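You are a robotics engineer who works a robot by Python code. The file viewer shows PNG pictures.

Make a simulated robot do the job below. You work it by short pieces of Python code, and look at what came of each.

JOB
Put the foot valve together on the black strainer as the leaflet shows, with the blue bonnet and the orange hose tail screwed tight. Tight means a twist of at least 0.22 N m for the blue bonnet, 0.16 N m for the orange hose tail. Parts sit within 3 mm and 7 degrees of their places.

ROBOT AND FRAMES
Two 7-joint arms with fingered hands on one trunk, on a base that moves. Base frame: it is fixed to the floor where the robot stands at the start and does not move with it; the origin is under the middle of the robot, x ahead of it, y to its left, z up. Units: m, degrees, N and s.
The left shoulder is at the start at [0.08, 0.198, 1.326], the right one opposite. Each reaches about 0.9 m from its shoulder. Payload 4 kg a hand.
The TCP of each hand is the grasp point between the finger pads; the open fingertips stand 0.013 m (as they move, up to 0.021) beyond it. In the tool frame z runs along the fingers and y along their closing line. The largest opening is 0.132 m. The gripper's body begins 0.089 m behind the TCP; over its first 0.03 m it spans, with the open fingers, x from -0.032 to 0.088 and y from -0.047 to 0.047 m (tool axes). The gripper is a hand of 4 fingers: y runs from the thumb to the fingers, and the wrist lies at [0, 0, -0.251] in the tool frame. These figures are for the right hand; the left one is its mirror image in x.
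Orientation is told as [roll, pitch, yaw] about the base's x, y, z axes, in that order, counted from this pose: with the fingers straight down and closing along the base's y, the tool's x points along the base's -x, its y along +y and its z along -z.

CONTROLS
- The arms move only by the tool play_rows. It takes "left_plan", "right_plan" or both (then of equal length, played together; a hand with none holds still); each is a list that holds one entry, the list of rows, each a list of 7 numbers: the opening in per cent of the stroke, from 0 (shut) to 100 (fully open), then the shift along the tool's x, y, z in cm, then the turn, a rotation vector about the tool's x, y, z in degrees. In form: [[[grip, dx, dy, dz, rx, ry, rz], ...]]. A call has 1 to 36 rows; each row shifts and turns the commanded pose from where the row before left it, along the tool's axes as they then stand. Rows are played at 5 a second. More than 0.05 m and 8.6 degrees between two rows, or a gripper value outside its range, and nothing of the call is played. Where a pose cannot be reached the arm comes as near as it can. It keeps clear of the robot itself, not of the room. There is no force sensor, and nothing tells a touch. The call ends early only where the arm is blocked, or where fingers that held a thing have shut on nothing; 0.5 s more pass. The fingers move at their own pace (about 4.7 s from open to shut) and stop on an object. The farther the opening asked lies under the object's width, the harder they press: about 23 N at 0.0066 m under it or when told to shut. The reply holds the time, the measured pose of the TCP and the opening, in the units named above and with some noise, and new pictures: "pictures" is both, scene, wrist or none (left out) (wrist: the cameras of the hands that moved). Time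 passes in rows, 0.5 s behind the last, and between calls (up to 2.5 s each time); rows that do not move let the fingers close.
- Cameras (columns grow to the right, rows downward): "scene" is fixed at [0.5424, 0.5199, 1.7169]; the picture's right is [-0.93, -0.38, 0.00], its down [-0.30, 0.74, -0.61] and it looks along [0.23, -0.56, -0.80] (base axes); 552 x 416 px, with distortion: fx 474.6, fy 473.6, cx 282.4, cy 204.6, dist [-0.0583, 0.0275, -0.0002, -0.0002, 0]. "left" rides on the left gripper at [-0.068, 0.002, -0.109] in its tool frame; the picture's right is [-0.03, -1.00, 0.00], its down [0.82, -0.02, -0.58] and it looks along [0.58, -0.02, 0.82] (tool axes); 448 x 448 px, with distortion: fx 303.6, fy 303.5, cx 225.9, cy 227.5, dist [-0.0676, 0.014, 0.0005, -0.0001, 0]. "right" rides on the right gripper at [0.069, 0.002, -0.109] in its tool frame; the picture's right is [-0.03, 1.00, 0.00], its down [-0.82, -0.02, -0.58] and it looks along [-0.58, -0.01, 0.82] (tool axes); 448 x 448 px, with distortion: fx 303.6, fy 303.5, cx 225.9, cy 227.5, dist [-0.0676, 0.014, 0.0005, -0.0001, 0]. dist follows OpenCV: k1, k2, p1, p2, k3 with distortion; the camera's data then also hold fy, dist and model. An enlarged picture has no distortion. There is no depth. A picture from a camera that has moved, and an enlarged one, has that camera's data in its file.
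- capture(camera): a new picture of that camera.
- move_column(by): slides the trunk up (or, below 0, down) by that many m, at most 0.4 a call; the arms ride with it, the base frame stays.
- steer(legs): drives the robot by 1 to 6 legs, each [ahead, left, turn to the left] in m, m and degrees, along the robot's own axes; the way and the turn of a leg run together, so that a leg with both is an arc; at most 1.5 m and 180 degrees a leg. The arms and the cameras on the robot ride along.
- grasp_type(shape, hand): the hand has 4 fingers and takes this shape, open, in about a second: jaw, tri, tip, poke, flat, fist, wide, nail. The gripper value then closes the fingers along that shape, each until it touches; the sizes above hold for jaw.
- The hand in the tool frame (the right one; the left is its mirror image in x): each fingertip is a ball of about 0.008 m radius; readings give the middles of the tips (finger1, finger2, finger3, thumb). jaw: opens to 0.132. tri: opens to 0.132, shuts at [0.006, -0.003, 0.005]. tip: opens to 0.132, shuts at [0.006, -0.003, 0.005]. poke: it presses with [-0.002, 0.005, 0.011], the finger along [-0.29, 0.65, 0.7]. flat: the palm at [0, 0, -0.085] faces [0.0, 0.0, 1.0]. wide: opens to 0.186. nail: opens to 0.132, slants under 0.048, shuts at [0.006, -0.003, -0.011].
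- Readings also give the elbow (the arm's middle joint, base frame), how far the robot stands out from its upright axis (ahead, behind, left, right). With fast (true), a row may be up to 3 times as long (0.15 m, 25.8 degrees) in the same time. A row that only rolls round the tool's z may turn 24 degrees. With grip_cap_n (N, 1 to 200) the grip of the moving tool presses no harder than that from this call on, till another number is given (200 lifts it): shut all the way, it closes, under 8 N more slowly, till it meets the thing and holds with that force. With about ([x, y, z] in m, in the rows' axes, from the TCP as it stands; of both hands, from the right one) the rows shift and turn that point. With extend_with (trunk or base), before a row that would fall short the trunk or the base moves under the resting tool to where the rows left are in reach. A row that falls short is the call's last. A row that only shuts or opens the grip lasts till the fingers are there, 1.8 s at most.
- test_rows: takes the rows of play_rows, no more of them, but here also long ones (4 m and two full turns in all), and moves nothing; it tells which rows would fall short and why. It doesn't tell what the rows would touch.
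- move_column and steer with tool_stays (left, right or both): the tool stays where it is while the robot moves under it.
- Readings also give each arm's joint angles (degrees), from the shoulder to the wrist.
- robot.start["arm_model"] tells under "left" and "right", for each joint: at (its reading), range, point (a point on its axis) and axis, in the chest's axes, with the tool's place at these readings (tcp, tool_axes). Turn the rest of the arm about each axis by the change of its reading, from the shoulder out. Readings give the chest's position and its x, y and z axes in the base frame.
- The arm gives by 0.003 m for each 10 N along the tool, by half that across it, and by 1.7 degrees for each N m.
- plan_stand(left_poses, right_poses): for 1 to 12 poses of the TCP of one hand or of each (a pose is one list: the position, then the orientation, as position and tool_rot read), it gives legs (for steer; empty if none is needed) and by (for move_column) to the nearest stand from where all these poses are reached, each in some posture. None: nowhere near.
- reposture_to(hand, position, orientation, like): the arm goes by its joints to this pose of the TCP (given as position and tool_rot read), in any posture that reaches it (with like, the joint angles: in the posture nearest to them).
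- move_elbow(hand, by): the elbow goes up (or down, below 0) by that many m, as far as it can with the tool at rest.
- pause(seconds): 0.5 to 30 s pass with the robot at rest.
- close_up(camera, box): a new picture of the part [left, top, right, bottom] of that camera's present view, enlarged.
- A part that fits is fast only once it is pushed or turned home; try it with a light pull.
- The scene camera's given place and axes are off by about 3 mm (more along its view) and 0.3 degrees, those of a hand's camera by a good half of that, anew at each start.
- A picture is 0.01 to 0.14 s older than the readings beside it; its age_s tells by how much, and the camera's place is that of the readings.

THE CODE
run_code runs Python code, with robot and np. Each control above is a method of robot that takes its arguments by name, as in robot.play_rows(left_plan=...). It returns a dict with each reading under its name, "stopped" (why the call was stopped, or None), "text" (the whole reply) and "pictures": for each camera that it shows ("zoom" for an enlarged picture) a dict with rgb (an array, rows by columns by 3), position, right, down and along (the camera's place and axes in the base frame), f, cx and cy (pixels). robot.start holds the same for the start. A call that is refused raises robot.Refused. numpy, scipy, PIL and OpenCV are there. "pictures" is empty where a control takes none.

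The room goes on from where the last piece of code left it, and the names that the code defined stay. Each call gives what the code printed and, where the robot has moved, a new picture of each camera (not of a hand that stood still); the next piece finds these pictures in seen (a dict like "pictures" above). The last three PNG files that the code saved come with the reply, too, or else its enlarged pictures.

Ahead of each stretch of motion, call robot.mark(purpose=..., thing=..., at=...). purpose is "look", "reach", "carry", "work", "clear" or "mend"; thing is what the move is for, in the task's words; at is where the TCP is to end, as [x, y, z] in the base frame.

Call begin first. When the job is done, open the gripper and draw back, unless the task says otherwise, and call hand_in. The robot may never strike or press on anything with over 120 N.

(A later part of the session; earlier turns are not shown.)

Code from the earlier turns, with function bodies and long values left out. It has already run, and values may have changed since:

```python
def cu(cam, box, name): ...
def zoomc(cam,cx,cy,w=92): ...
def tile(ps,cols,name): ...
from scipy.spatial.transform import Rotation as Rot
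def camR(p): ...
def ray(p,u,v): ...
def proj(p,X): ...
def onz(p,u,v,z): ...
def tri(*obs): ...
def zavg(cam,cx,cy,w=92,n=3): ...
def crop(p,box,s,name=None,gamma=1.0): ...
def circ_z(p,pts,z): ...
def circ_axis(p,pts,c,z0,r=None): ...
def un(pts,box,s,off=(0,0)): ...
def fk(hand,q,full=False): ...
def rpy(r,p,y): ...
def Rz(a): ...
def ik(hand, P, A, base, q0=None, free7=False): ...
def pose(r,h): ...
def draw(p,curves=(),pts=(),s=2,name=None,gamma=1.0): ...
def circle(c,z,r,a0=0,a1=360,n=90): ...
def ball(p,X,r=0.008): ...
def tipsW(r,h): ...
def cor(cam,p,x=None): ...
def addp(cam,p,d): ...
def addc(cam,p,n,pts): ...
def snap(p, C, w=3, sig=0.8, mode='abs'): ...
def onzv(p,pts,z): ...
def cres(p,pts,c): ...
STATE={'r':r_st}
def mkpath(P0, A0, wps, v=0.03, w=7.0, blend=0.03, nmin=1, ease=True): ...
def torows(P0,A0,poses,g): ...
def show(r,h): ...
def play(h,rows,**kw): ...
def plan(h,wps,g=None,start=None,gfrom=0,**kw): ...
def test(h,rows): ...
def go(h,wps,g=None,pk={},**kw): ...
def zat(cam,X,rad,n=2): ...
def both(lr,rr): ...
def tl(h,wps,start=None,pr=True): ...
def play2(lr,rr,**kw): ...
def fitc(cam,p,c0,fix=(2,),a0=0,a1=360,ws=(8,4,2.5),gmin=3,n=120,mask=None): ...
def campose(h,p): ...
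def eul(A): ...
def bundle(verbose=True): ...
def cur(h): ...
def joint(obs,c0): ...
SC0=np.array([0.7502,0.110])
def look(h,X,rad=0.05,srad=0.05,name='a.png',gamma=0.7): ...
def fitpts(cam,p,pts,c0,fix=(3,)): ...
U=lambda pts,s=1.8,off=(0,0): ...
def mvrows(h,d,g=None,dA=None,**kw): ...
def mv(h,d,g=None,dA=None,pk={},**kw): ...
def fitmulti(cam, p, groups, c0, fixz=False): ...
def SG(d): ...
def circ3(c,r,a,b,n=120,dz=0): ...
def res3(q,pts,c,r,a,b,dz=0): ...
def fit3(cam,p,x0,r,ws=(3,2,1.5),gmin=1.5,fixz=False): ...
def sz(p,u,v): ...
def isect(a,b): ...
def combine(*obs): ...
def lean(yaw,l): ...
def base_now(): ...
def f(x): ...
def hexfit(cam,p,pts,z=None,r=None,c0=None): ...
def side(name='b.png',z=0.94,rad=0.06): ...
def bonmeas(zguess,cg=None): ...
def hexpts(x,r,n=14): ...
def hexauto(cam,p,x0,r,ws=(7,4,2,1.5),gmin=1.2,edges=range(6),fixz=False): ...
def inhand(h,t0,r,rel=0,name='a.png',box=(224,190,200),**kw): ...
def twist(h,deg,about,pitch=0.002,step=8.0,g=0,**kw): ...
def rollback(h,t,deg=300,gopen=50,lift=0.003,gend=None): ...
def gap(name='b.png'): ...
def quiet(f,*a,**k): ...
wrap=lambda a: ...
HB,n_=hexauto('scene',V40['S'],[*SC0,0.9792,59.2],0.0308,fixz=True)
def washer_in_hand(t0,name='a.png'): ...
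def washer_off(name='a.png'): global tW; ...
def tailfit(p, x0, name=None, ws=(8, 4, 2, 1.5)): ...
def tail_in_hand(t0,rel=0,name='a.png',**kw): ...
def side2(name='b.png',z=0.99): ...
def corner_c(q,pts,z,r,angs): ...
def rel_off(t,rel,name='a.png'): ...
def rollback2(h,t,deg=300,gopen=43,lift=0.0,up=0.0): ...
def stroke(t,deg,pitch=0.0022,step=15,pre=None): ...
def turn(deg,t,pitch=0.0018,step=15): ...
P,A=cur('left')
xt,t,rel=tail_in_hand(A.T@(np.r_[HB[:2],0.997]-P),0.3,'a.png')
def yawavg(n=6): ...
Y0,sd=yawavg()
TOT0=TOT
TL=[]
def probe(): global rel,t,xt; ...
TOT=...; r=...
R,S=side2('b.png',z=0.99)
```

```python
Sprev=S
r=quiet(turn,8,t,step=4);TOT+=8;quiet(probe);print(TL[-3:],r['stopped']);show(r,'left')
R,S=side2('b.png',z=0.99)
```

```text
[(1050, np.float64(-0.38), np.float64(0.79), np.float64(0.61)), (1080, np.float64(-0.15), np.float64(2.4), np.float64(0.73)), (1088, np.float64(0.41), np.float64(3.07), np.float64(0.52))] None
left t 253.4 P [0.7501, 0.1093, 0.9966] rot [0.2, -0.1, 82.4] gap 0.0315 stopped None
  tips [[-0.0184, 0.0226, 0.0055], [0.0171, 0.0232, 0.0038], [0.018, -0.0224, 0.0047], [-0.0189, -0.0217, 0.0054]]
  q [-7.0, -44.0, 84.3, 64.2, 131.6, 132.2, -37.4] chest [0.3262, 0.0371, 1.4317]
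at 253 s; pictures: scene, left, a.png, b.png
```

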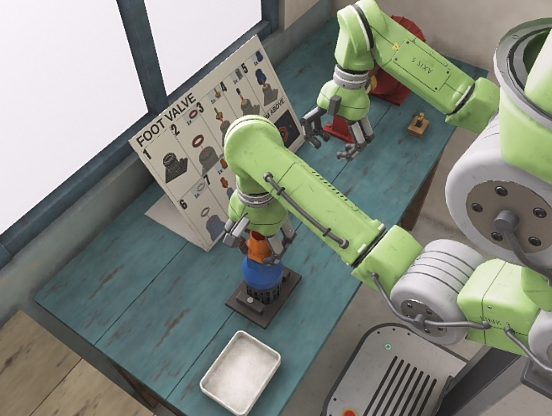

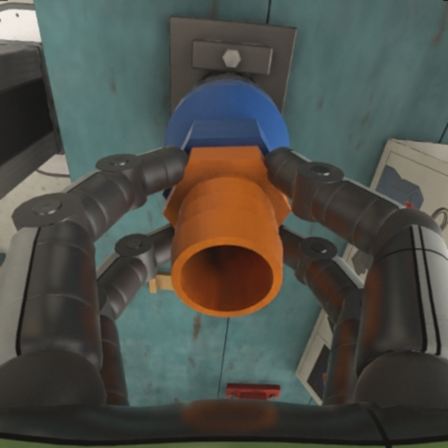

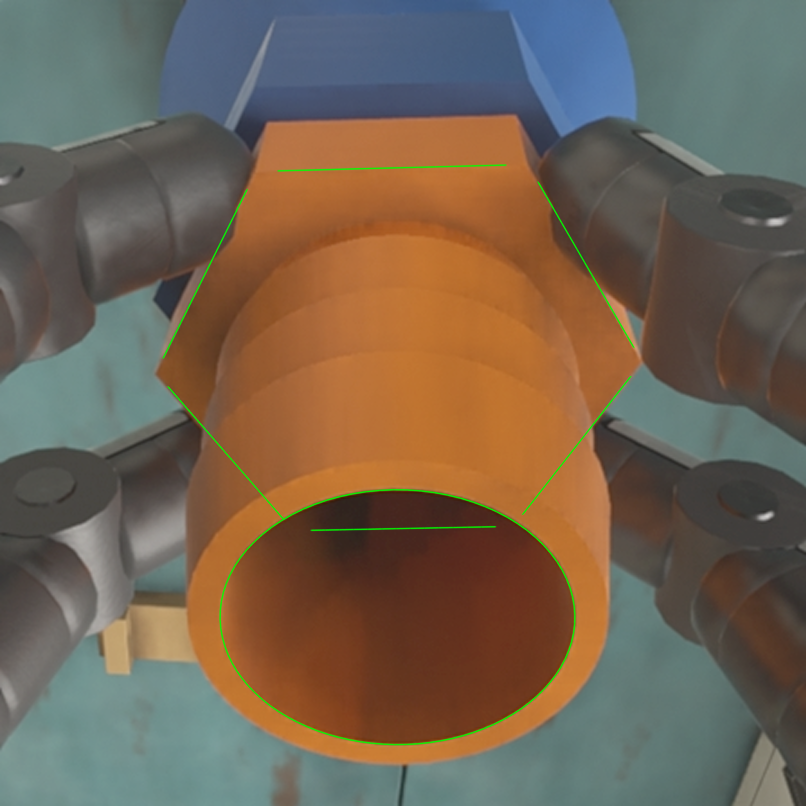

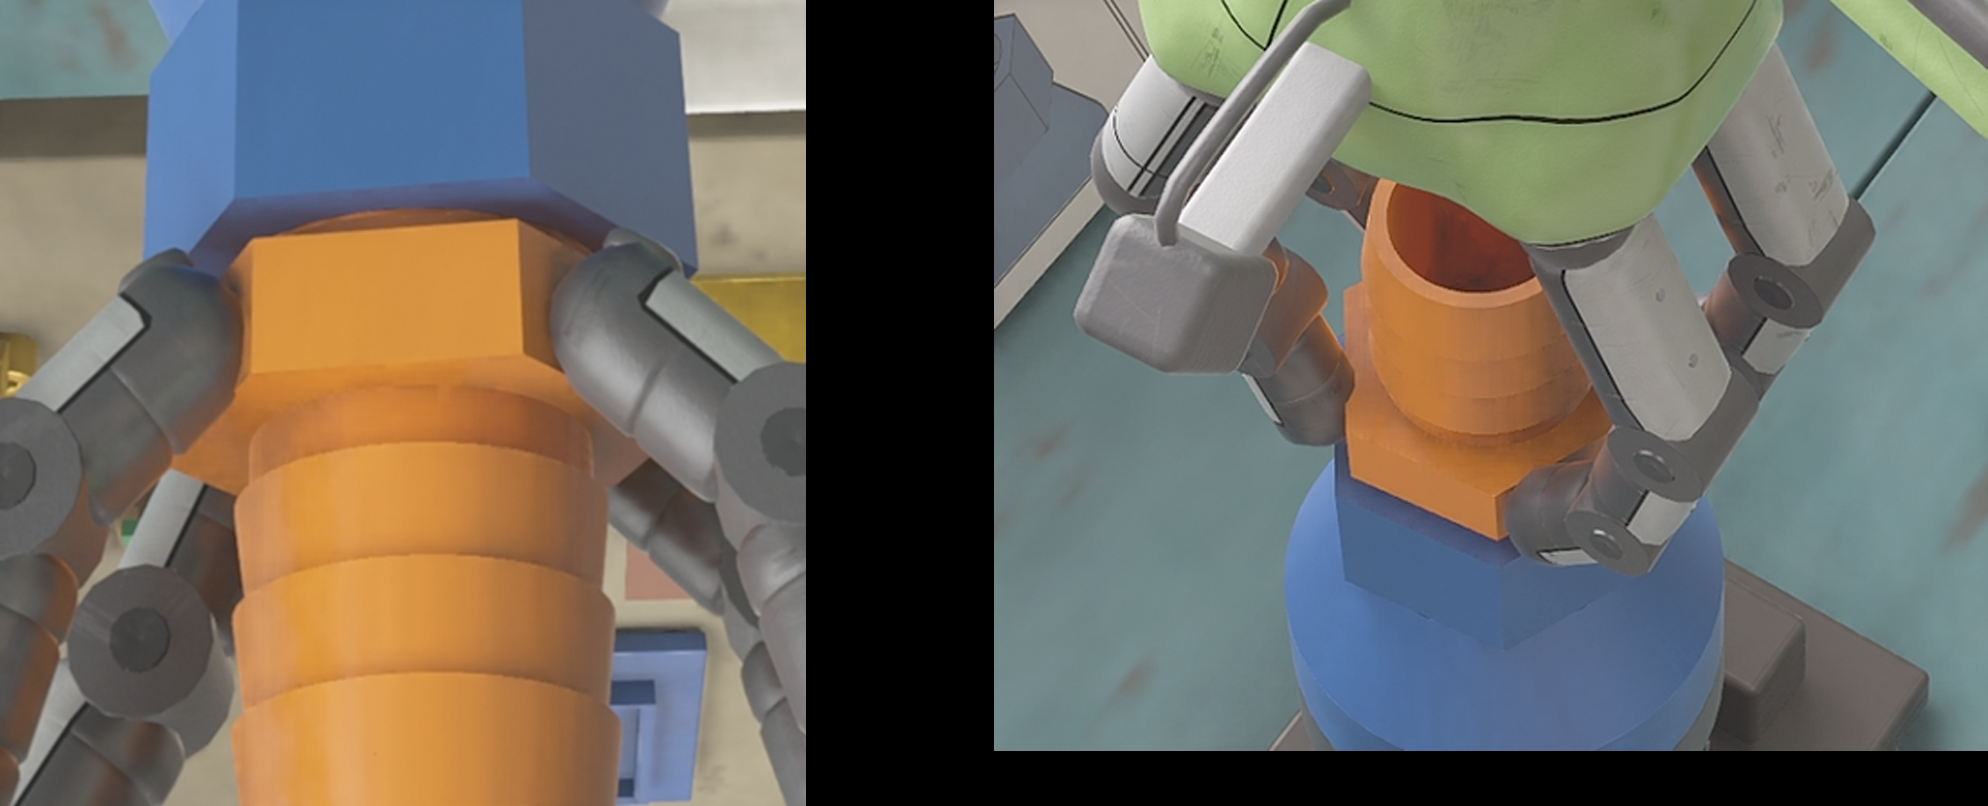

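```python
yb=[eul(cur('left')[1])[2],yawavg(1)[0]]
robot.mark(purpose='clear',thing='orange hose tail',at=[0.76,0.24,1.06])
r=play('left',[[50,0,0,0,0,0,0]])
ya=[eul(cur('left')[1])[2],yawavg(1)[0]]
print(yb,ya,'spring-back',np.mean(yb)-np.mean(ya))
R,S=side2('b.png',z=0.99)
xt,t,rel=tail_in_hand(t,rel+0.7,'a.png')
P,A=cur('left');u=-A[:,0]
for dz in (0.03,0.05,0.07):
    print(dz);tl('left',[(P+[0,0,0.03],A),(P+u*0.06+[0,0,(0.03+dz)/2],A),(P+u*0.14+[0,0,dz],A)])
```

```text
left t 254.7 P [0.7501, 0.1088, 0.9974] rot [0.1, 0.0, 81.7] gap 0.0644 stopped None
  tips [[-0.0182, 0.0418, 0.0055], [0.0177, 0.0408, 0.0042], [0.0175, -0.04, 0.005], [-0.018, -0.0396, 0.005]]
  q [-7.0, -44.0, 84.4, 64.2, 131.7, 132.1, -38.0] chest [0.326, 0.0369, 1.4319]
[np.float64(82.31031159479805), np.float64(82.28042434139324)] [np.float64(81.59997204396413), np.float64(81.56662964440686)] spring-back 0.7120671239101597
tail in tool [-0.02  0.37  1.39] rel 3.87 inl 88 / 88 world [  0.7494   0.1099   0.9959 175.4389]
0.03
left [0.77  0.248 1.027] every row is in reach
0.05
left [0.77  0.248 1.047] every row is in reach
0.07
left [0.77  0.248 1.067] every row is in reach
at 255 s; pictures: scene, left, b.png, a.png
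```

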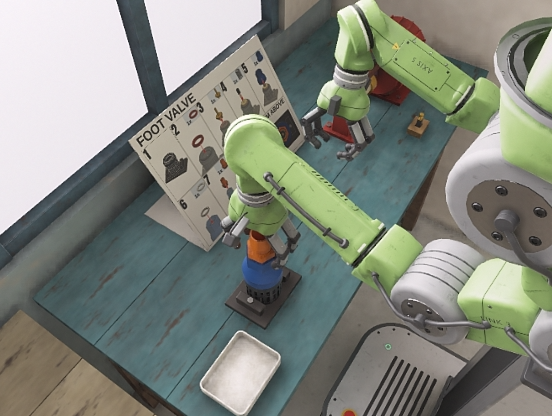

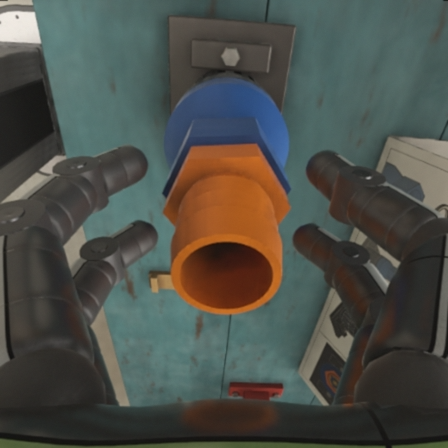

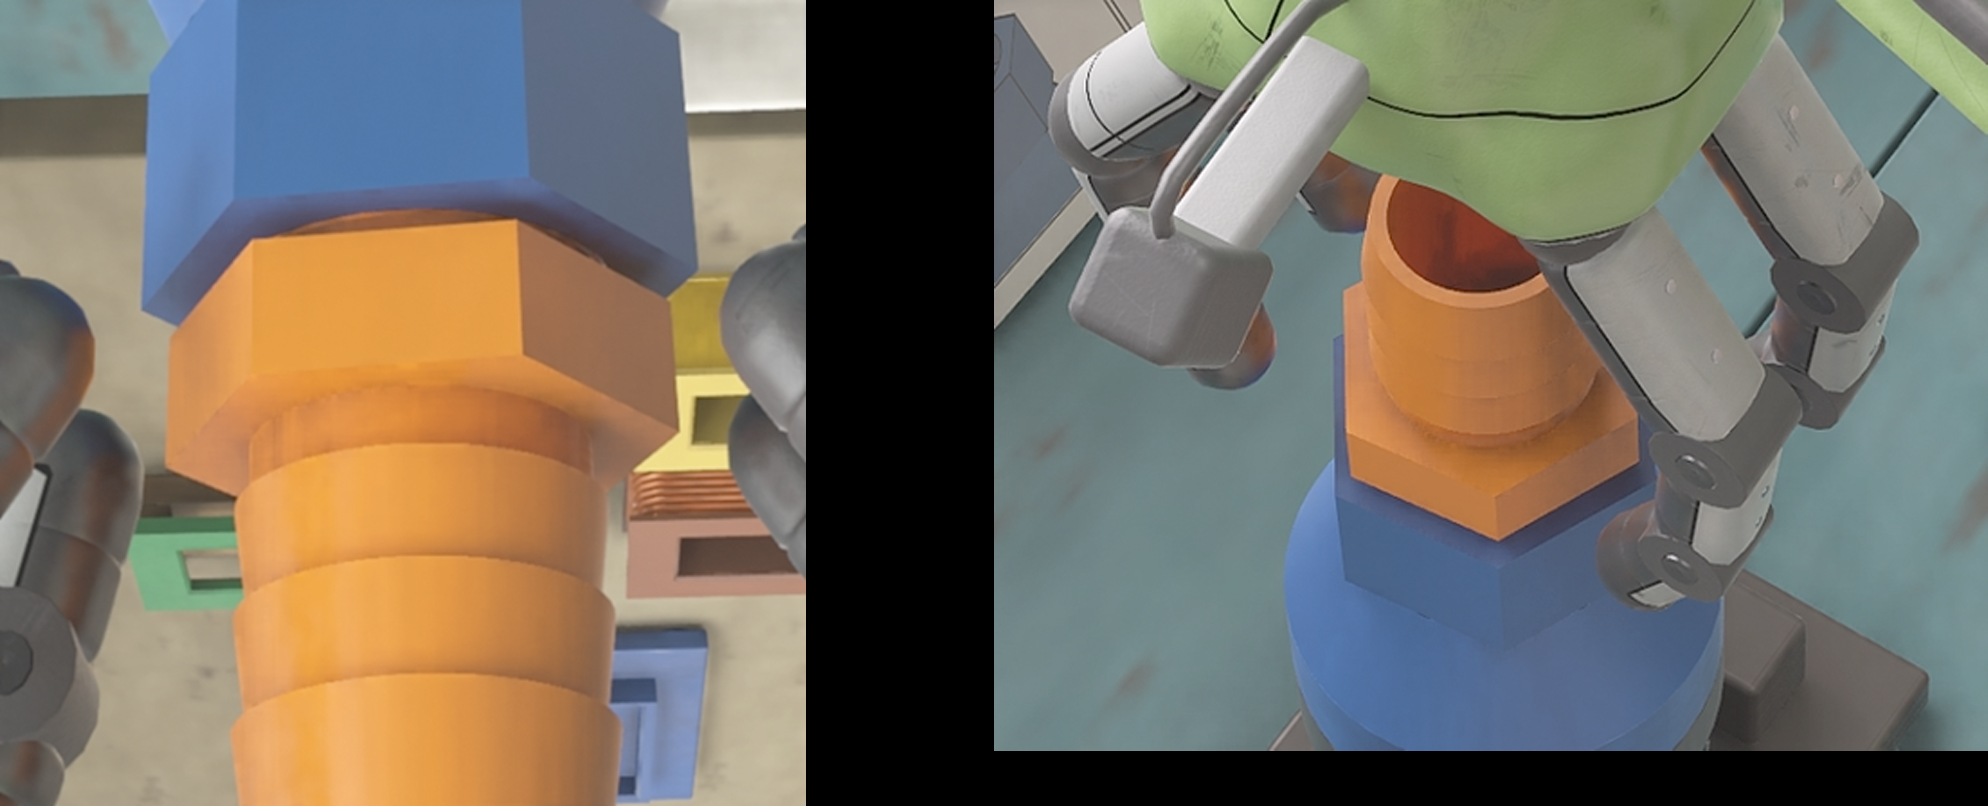

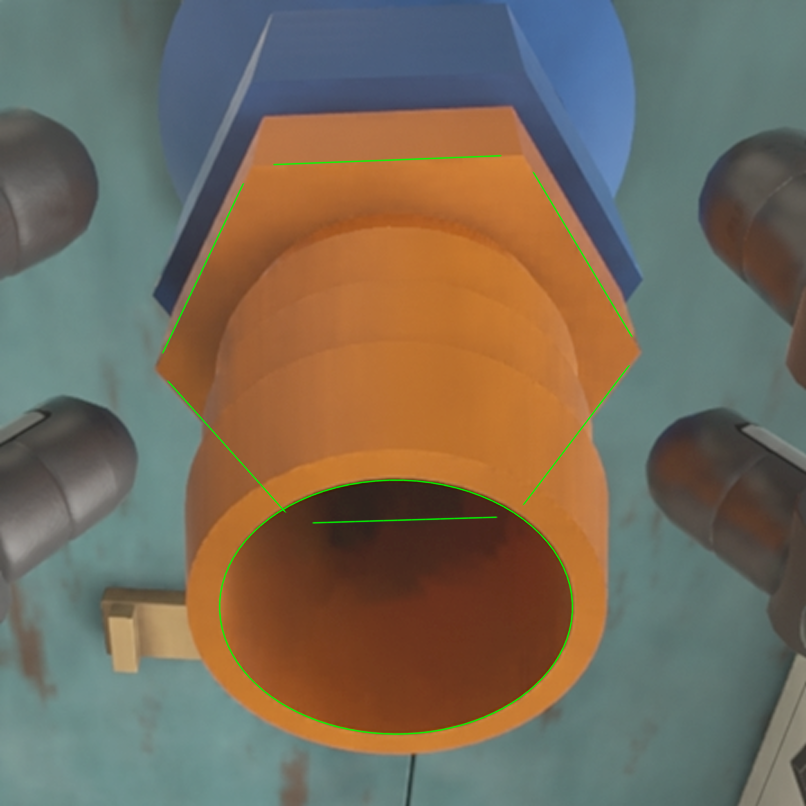

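```python
P,A=cur('left');u=-A[:,0]
end=P+u*0.16+[-0.02,0,0.06]
robot.mark(purpose='clear',thing='orange hose tail',at=[float(v) for v in end])
r=go('left',[(P+[0,0,0.03],A),(P+u*0.06+[0,0,0.045],A),(end,A)],g=65,v=0.10)
Rv=zat('right',[*SC0,0.95],0.11,2);Lv=zat('left',[*SC0,0.95],0.11,2);Sv=zat('scene',[*SC0,0.95],0.11,2)
tile([draw(Rv,s=1.6,gamma=.7)[::-1,::-1],draw(Lv,s=1.6,gamma=.7)[::-1,::-1]],2,'b.png')
tile([robot.start['pictures']['scene'],robot.capture(camera='scene')['pictures']['scene']],2,'a.png')
```

```text
Traceback (most recent call last):
  File "code126", line 5, in <module>
    r=go('left',[(P+[0,0,0.03],A),(P+u*0.06+[0,0,0.045],A),(end,A)],g=65,v=0.10)
  File "code21", line 7, in go
    return play(h,rows,**pk)
  File "code19", line 34, in play
    r=robot.play_rows(**{h+'_plan':[rows]},**kw);STATE['r']=r;GRIP[h]=rows[-1][0];LOG.append((h,rows,r));show(r,h)
Refused: row 2 steps farther than a row can; nothing moved
at 255 s; pictures: scene
```

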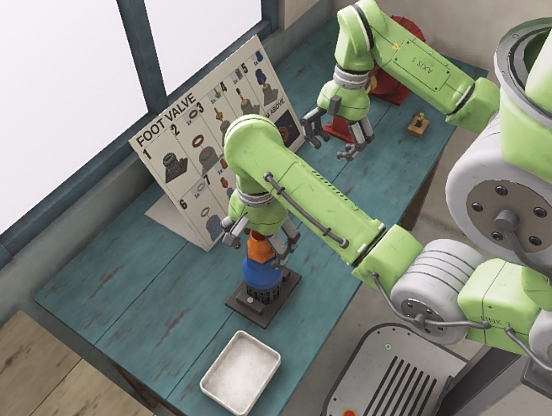

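```python
wps=[(P+[0,0,0.03],A),(P+u*0.06+[0,0,0.045],A),(end,A)]
rows=plan('left',wps,g=65,v=0.022);c=np.cumsum(np.array(rows)[:,1:4],0);print(c.round(1))
assert all(abs(y)<0.5 for x_,y,z in c if abs(x_)<5.5)
r=go('left',wps,g=65,v=0.022)
Rv=zat('right',[*SC0,0.95],0.11,2);Lv=zat('left',[*SC0,0.95],0.11,2);Sv=zat('scene',[*SC0,0.95],0.11,2)
tile([draw(Rv,s=1.6,gamma=.7)[::-1,::-1],draw(Lv,s=1.6,gamma=.7)[::-1,::-1]],2,'b.png')
tile([robot.start['pictures']['scene'],robot.capture(camera='scene')['pictures']['scene']],2,'a.png')
```

```text
[[  0.    0.   -0.8]
 [ -0.2   0.   -2.4]
 [ -1.5   0.   -3.4]
 [ -3.6   0.   -3.9]
 [ -5.6   0.1  -4.3]
 [ -7.6   0.4  -4.7]
 [ -9.6   0.8  -5.1]
 [-11.7   1.2  -5.4]
 [-13.7   1.6  -5.7]
 [-15.    1.9  -5.9]
 [-15.7   2.   -6. ]]
left t 257.2 P [0.7586, 0.1698, 1.043] rot [0.1, 0.4, 81.6] gap 0.0832 stopped stopped in row 7 (left hand): the arm was blocked (arm near the robot's body); the commanded pose is now the measured one
  tips [[-0.018, 0.0515, 0.0049], [0.018, 0.0503, 0.0049], [0.0181, -0.0506, 0.0047], [-0.0181, -0.0501, 0.0051]]
  q [4.0, -48.8, 93.8, 64.4, 125.7, 141.1, -55.2] chest [0.326, 0.0368, 1.4303]
clock: 257.2
left_position: [0.7586, 0.1698, 1.043]
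left_tool_rot: [0.1, 0.4, 81.6]
left_finger_gap: 0.0832
left_shape: jaw
left_fingertips: [[-0.018, 0.0515, 0.0049], [0.018, 0.0503, 0.0049], [0.0181, -0.0506, 0.0047], [-0.0181, -0.0501, 0.0051]]
left_joint angles: [4.0, -48.8, 93.8, 64.4, 125.7, 141.1, -55.2]
left_elbow: [0.4609, 0.2108, 1.2215]
right_position: [0.6989, -0.1312, 1.0312]
right_tool_rot: [0.0, -13.9, 77.7]
right_finger_gap: 0.0362
right_shape: nail
right_fingertips: [[0.0183, 0.0248, -0.0112], [-0.0176, 0.0259, -0.0114], [-0.0171, -0.0258, -0.0112], [0.0176, -0.0266, -0.0105]]
right_joint angles: [-8.6, -36.6, 73.5, 77.3, 137.1, 144.8, -42.9]
right_elbow: [0.3942, -0.1741, 1.18]
left joints allow a turn about the tool's z of: [110.0, -240.0]
trunk travel left (down, up): [-0.837, 0.003]
robot x, y, heading: [0.3244, 0.0367, -11.8]
stands out: [0.476, 0.275, 0.314, 0.275]
chest position: [0.326, 0.0368, 1.4303]
chest axes: [[0.9792, -0.2029, -0.0013], [0.2029, 0.9792, 0.0001], [0.0013, -0.0004, 1.0]]
stopped in row 7 (left hand): the arm was blocked (arm near the robot's body); the commanded pose is now the measured one
at 257 s; pictures: scene, left, b.png, a.png
```

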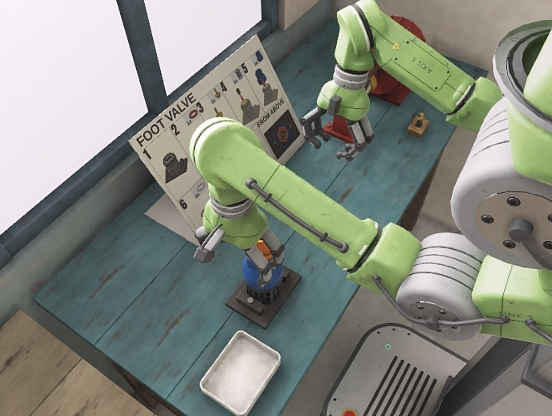

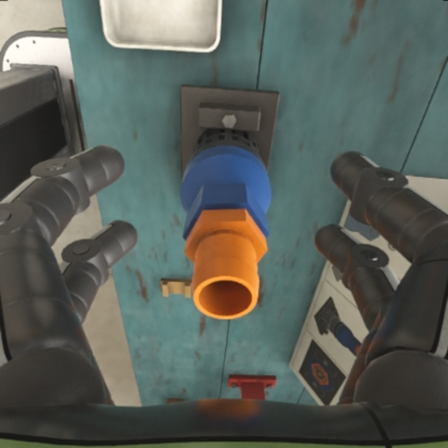

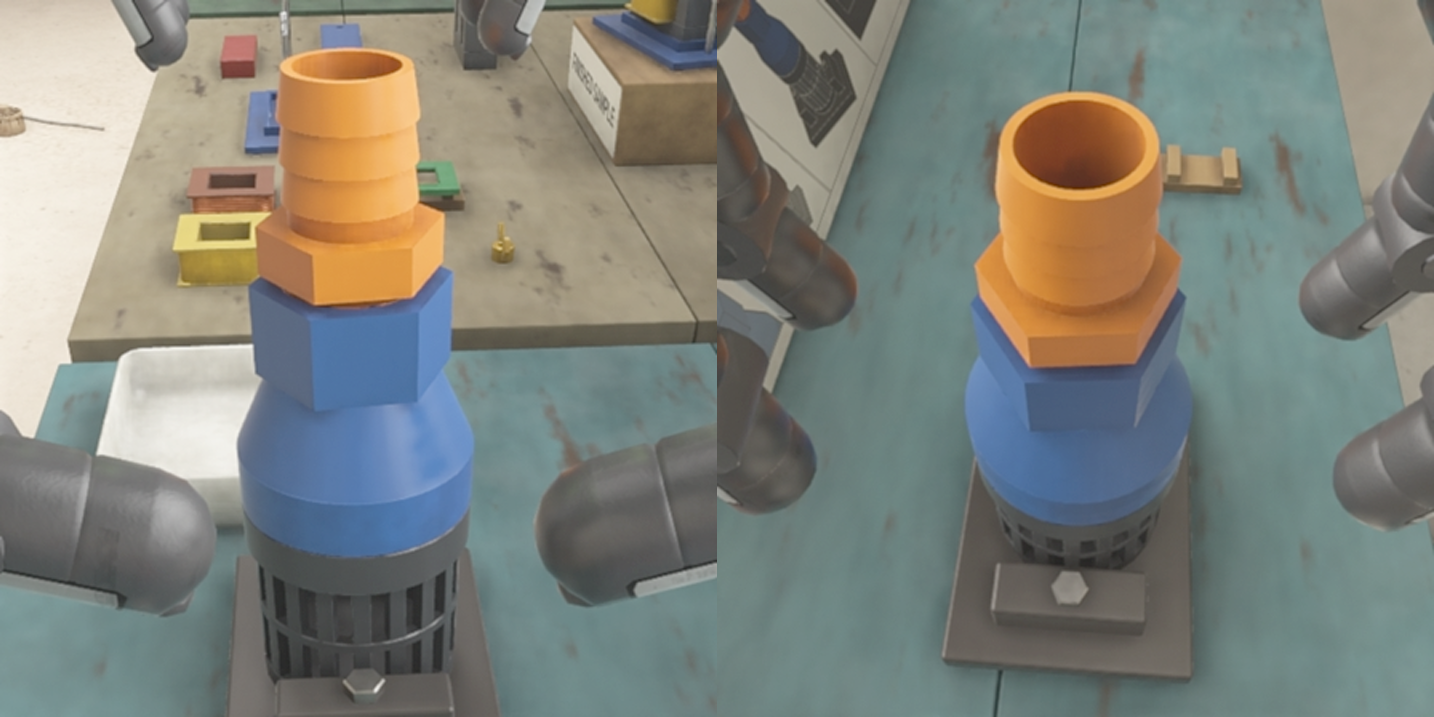

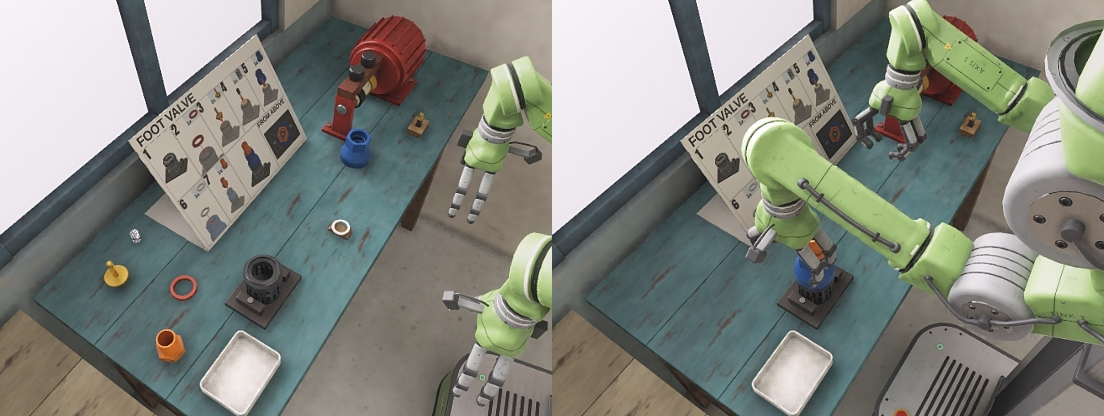

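```python
p=robot.close_up(camera='scene',box=[352,190,552,341])['pictures']['zoom']
draw(p,s=1.8,name='a.png',gamma=.8)
P,A=cur('left')
tl('left',[(P+[0,-0.012,0.035],A)])
tl('left',[(P+[0,-0.015,0.04],A),(P+[0,-0.02,0.10],Rot.from_rotvec(np.radians(-20)*np.array([0.2,0.98,0])).as_matrix()@A)])
```

```text
left [0.758 0.158 1.077] every row is in reach
left [0.758 0.15  1.142] every row is in reach
at 257 s; pictures: scene, a.png
```

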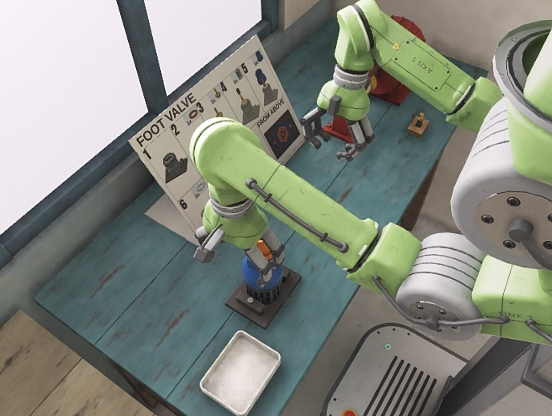

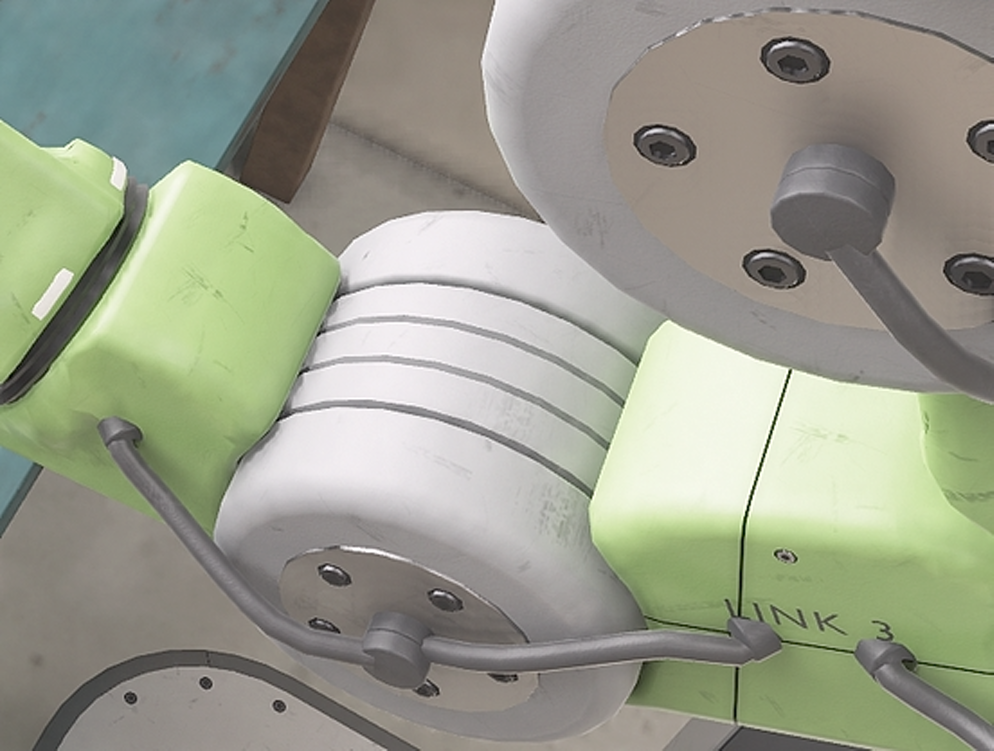

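```python
robot.mark(purpose='clear',thing='orange hose tail',at=[0.61,0.185,1.075])
r=mv('left',[0,-0.014,0.032],v=0.012)
if not r['stopped']:
    r=robot.steer(legs=[[-0.15,0,0]]);STATE['r']=r;print(r['text'])
Rv=zat('right',[*SC0,0.96],0.10,2);Sv=zat('scene',[*SC0,0.95],0.09,2)
tile([draw(Rv,s=1.6,gamma=.7)[::-1,::-1],draw(Sv,s=1.6,gamma=.7)],2,'b.png')
tile([robot.start['pictures']['scene'],robot.capture(camera='scene')['pictures']['scene']],2,'a.png')
```

```text
left t 258.7 P [0.7578, 0.1571, 1.0734] rot [0.1, 0.4, 81.6] gap 0.0832 stopped None
  tips [[-0.018, 0.0515, 0.0049], [0.018, 0.0503, 0.0049], [0.0181, -0.0506, 0.0047], [-0.0181, -0.0501, 0.0051]]
  q [1.5, -47.1, 95.7, 66.2, 115.8, 153.3, -62.6] chest [0.3258, 0.0363, 1.4293]
clock: 260.3
left_position: [0.6154, 0.1858, 1.0732]
left_tool_rot: [0.3, 0.4, 81.6]
left_finger_gap: 0.0832
left_shape: jaw
left_fingertips: [[-0.018, 0.0515, 0.0049], [0.018, 0.0503, 0.0049], [0.0181, -0.0506, 0.0047], [-0.0181, -0.0501, 0.0051]]
left_joint angles: [1.5, -47.0, 95.7, 66.1, 115.9, 153.3, -62.5]
left_elbow: [0.3233, 0.2412, 1.2281]
right_position: [0.556, -0.1037, 1.0287]
right_tool_rot: [0.1, -13.9, 77.7]
right_finger_gap: 0.0362
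right_shape: nail
right_fingertips: [[0.0183, 0.0248, -0.0112], [-0.0176, 0.0259, -0.0114], [-0.0171, -0.0258, -0.0112], [0.0176, -0.0266, -0.0105]]
right_joint angles: [-8.6, -36.7, 73.8, 77.2, 136.9, 145.0, -43.0]
right_elbow: [0.2429, -0.1448, 1.1812]
trunk travel left (down, up): [-0.835, 0.005]
robot x, y, heading: [0.1763, 0.0676, -11.8]
stands out: [0.48, 0.275, 0.3, 0.275]
chest position: [0.185, 0.0666, 1.4288]
chest axes: [[0.9789, -0.204, -0.0054], [0.204, 0.979, -0.0001], [0.0054, -0.001, 1.0]]
at 260 s; pictures: scene, right, left, b.png, a.png
```

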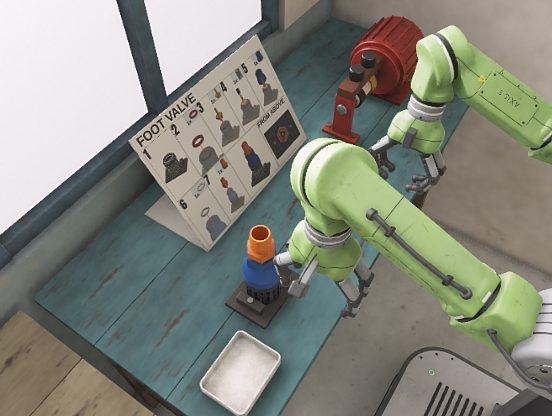

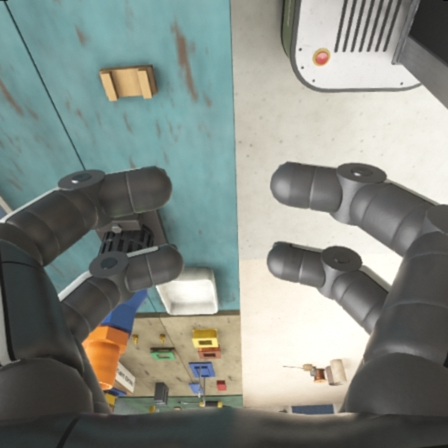

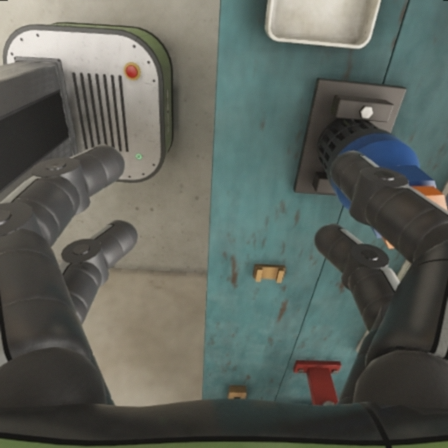

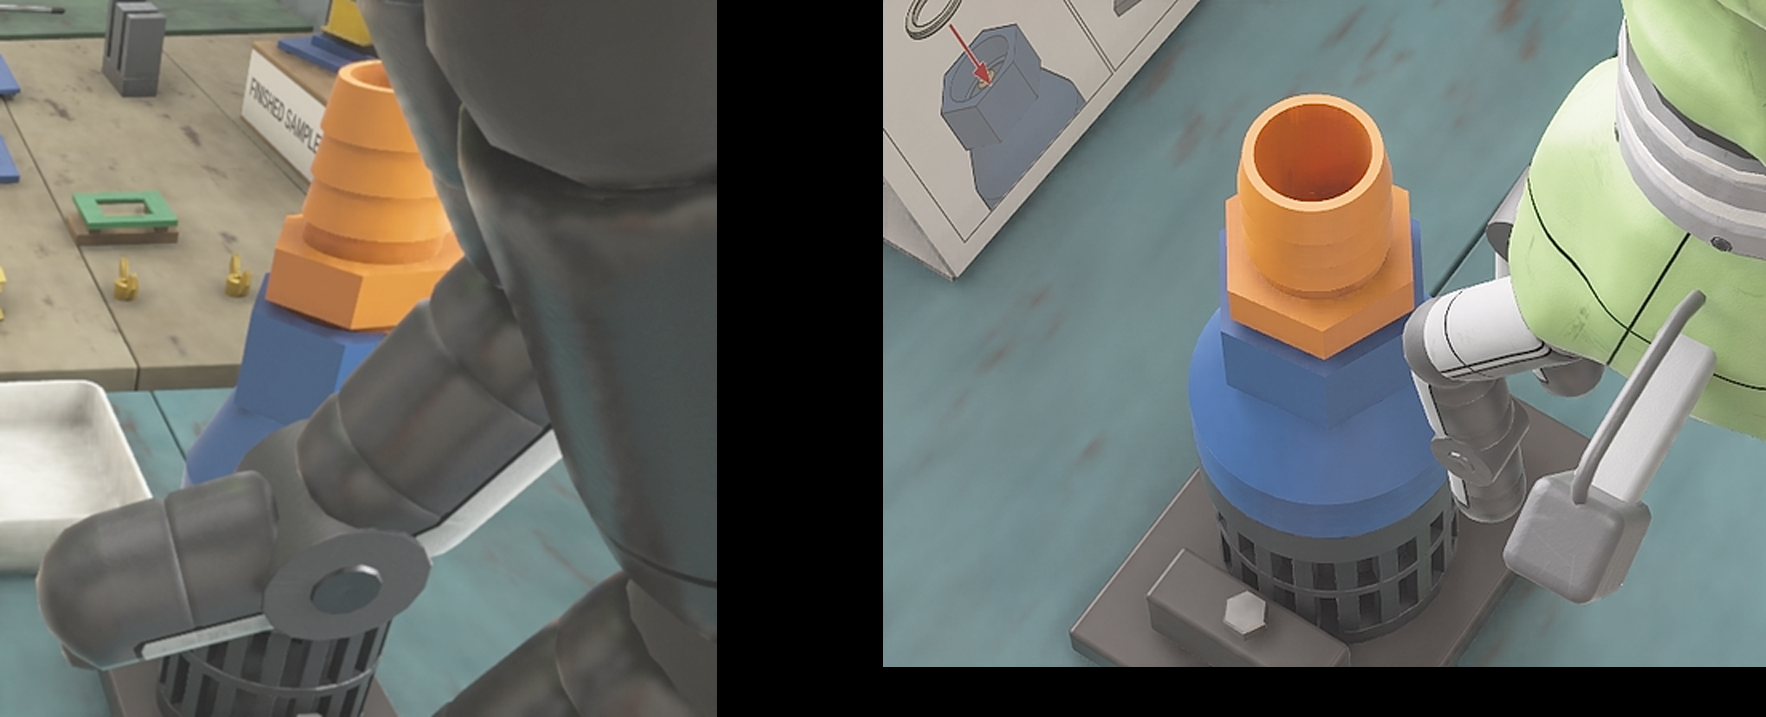

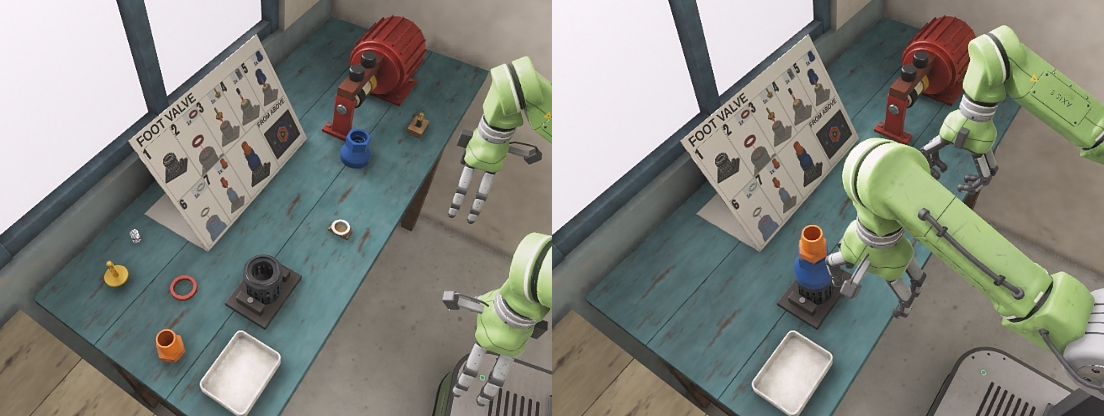

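```python
a=zavg('scene',268,152,100,3);b=zavg('scene',262,272,130,3)
tile([draw(a,s=1.7,gamma=.7),draw(b,s=1.7,gamma=.7)],2,'a.png')
c,_=fitc('scene',Sv,[*SC0,1.0371,0.0149],fix=(2,))
```

```text
fit [0.7506 0.1095 1.0371 0.0149] inl 119 / 120 rms 0.072
at 260 s; pictures: a.png
```

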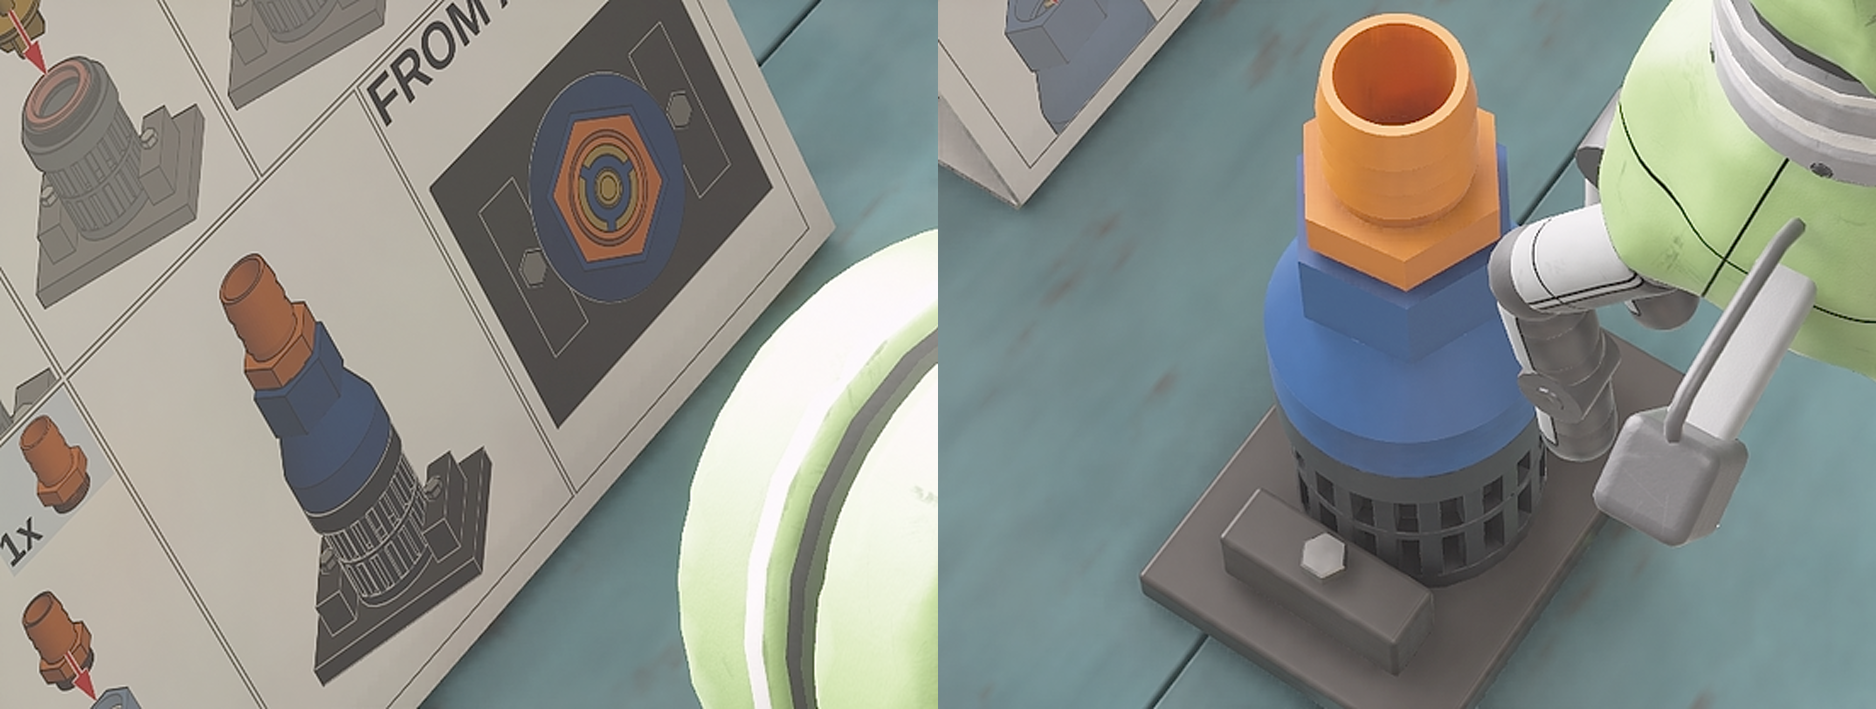

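Request:
hand_in()

```text
Handed in.
```

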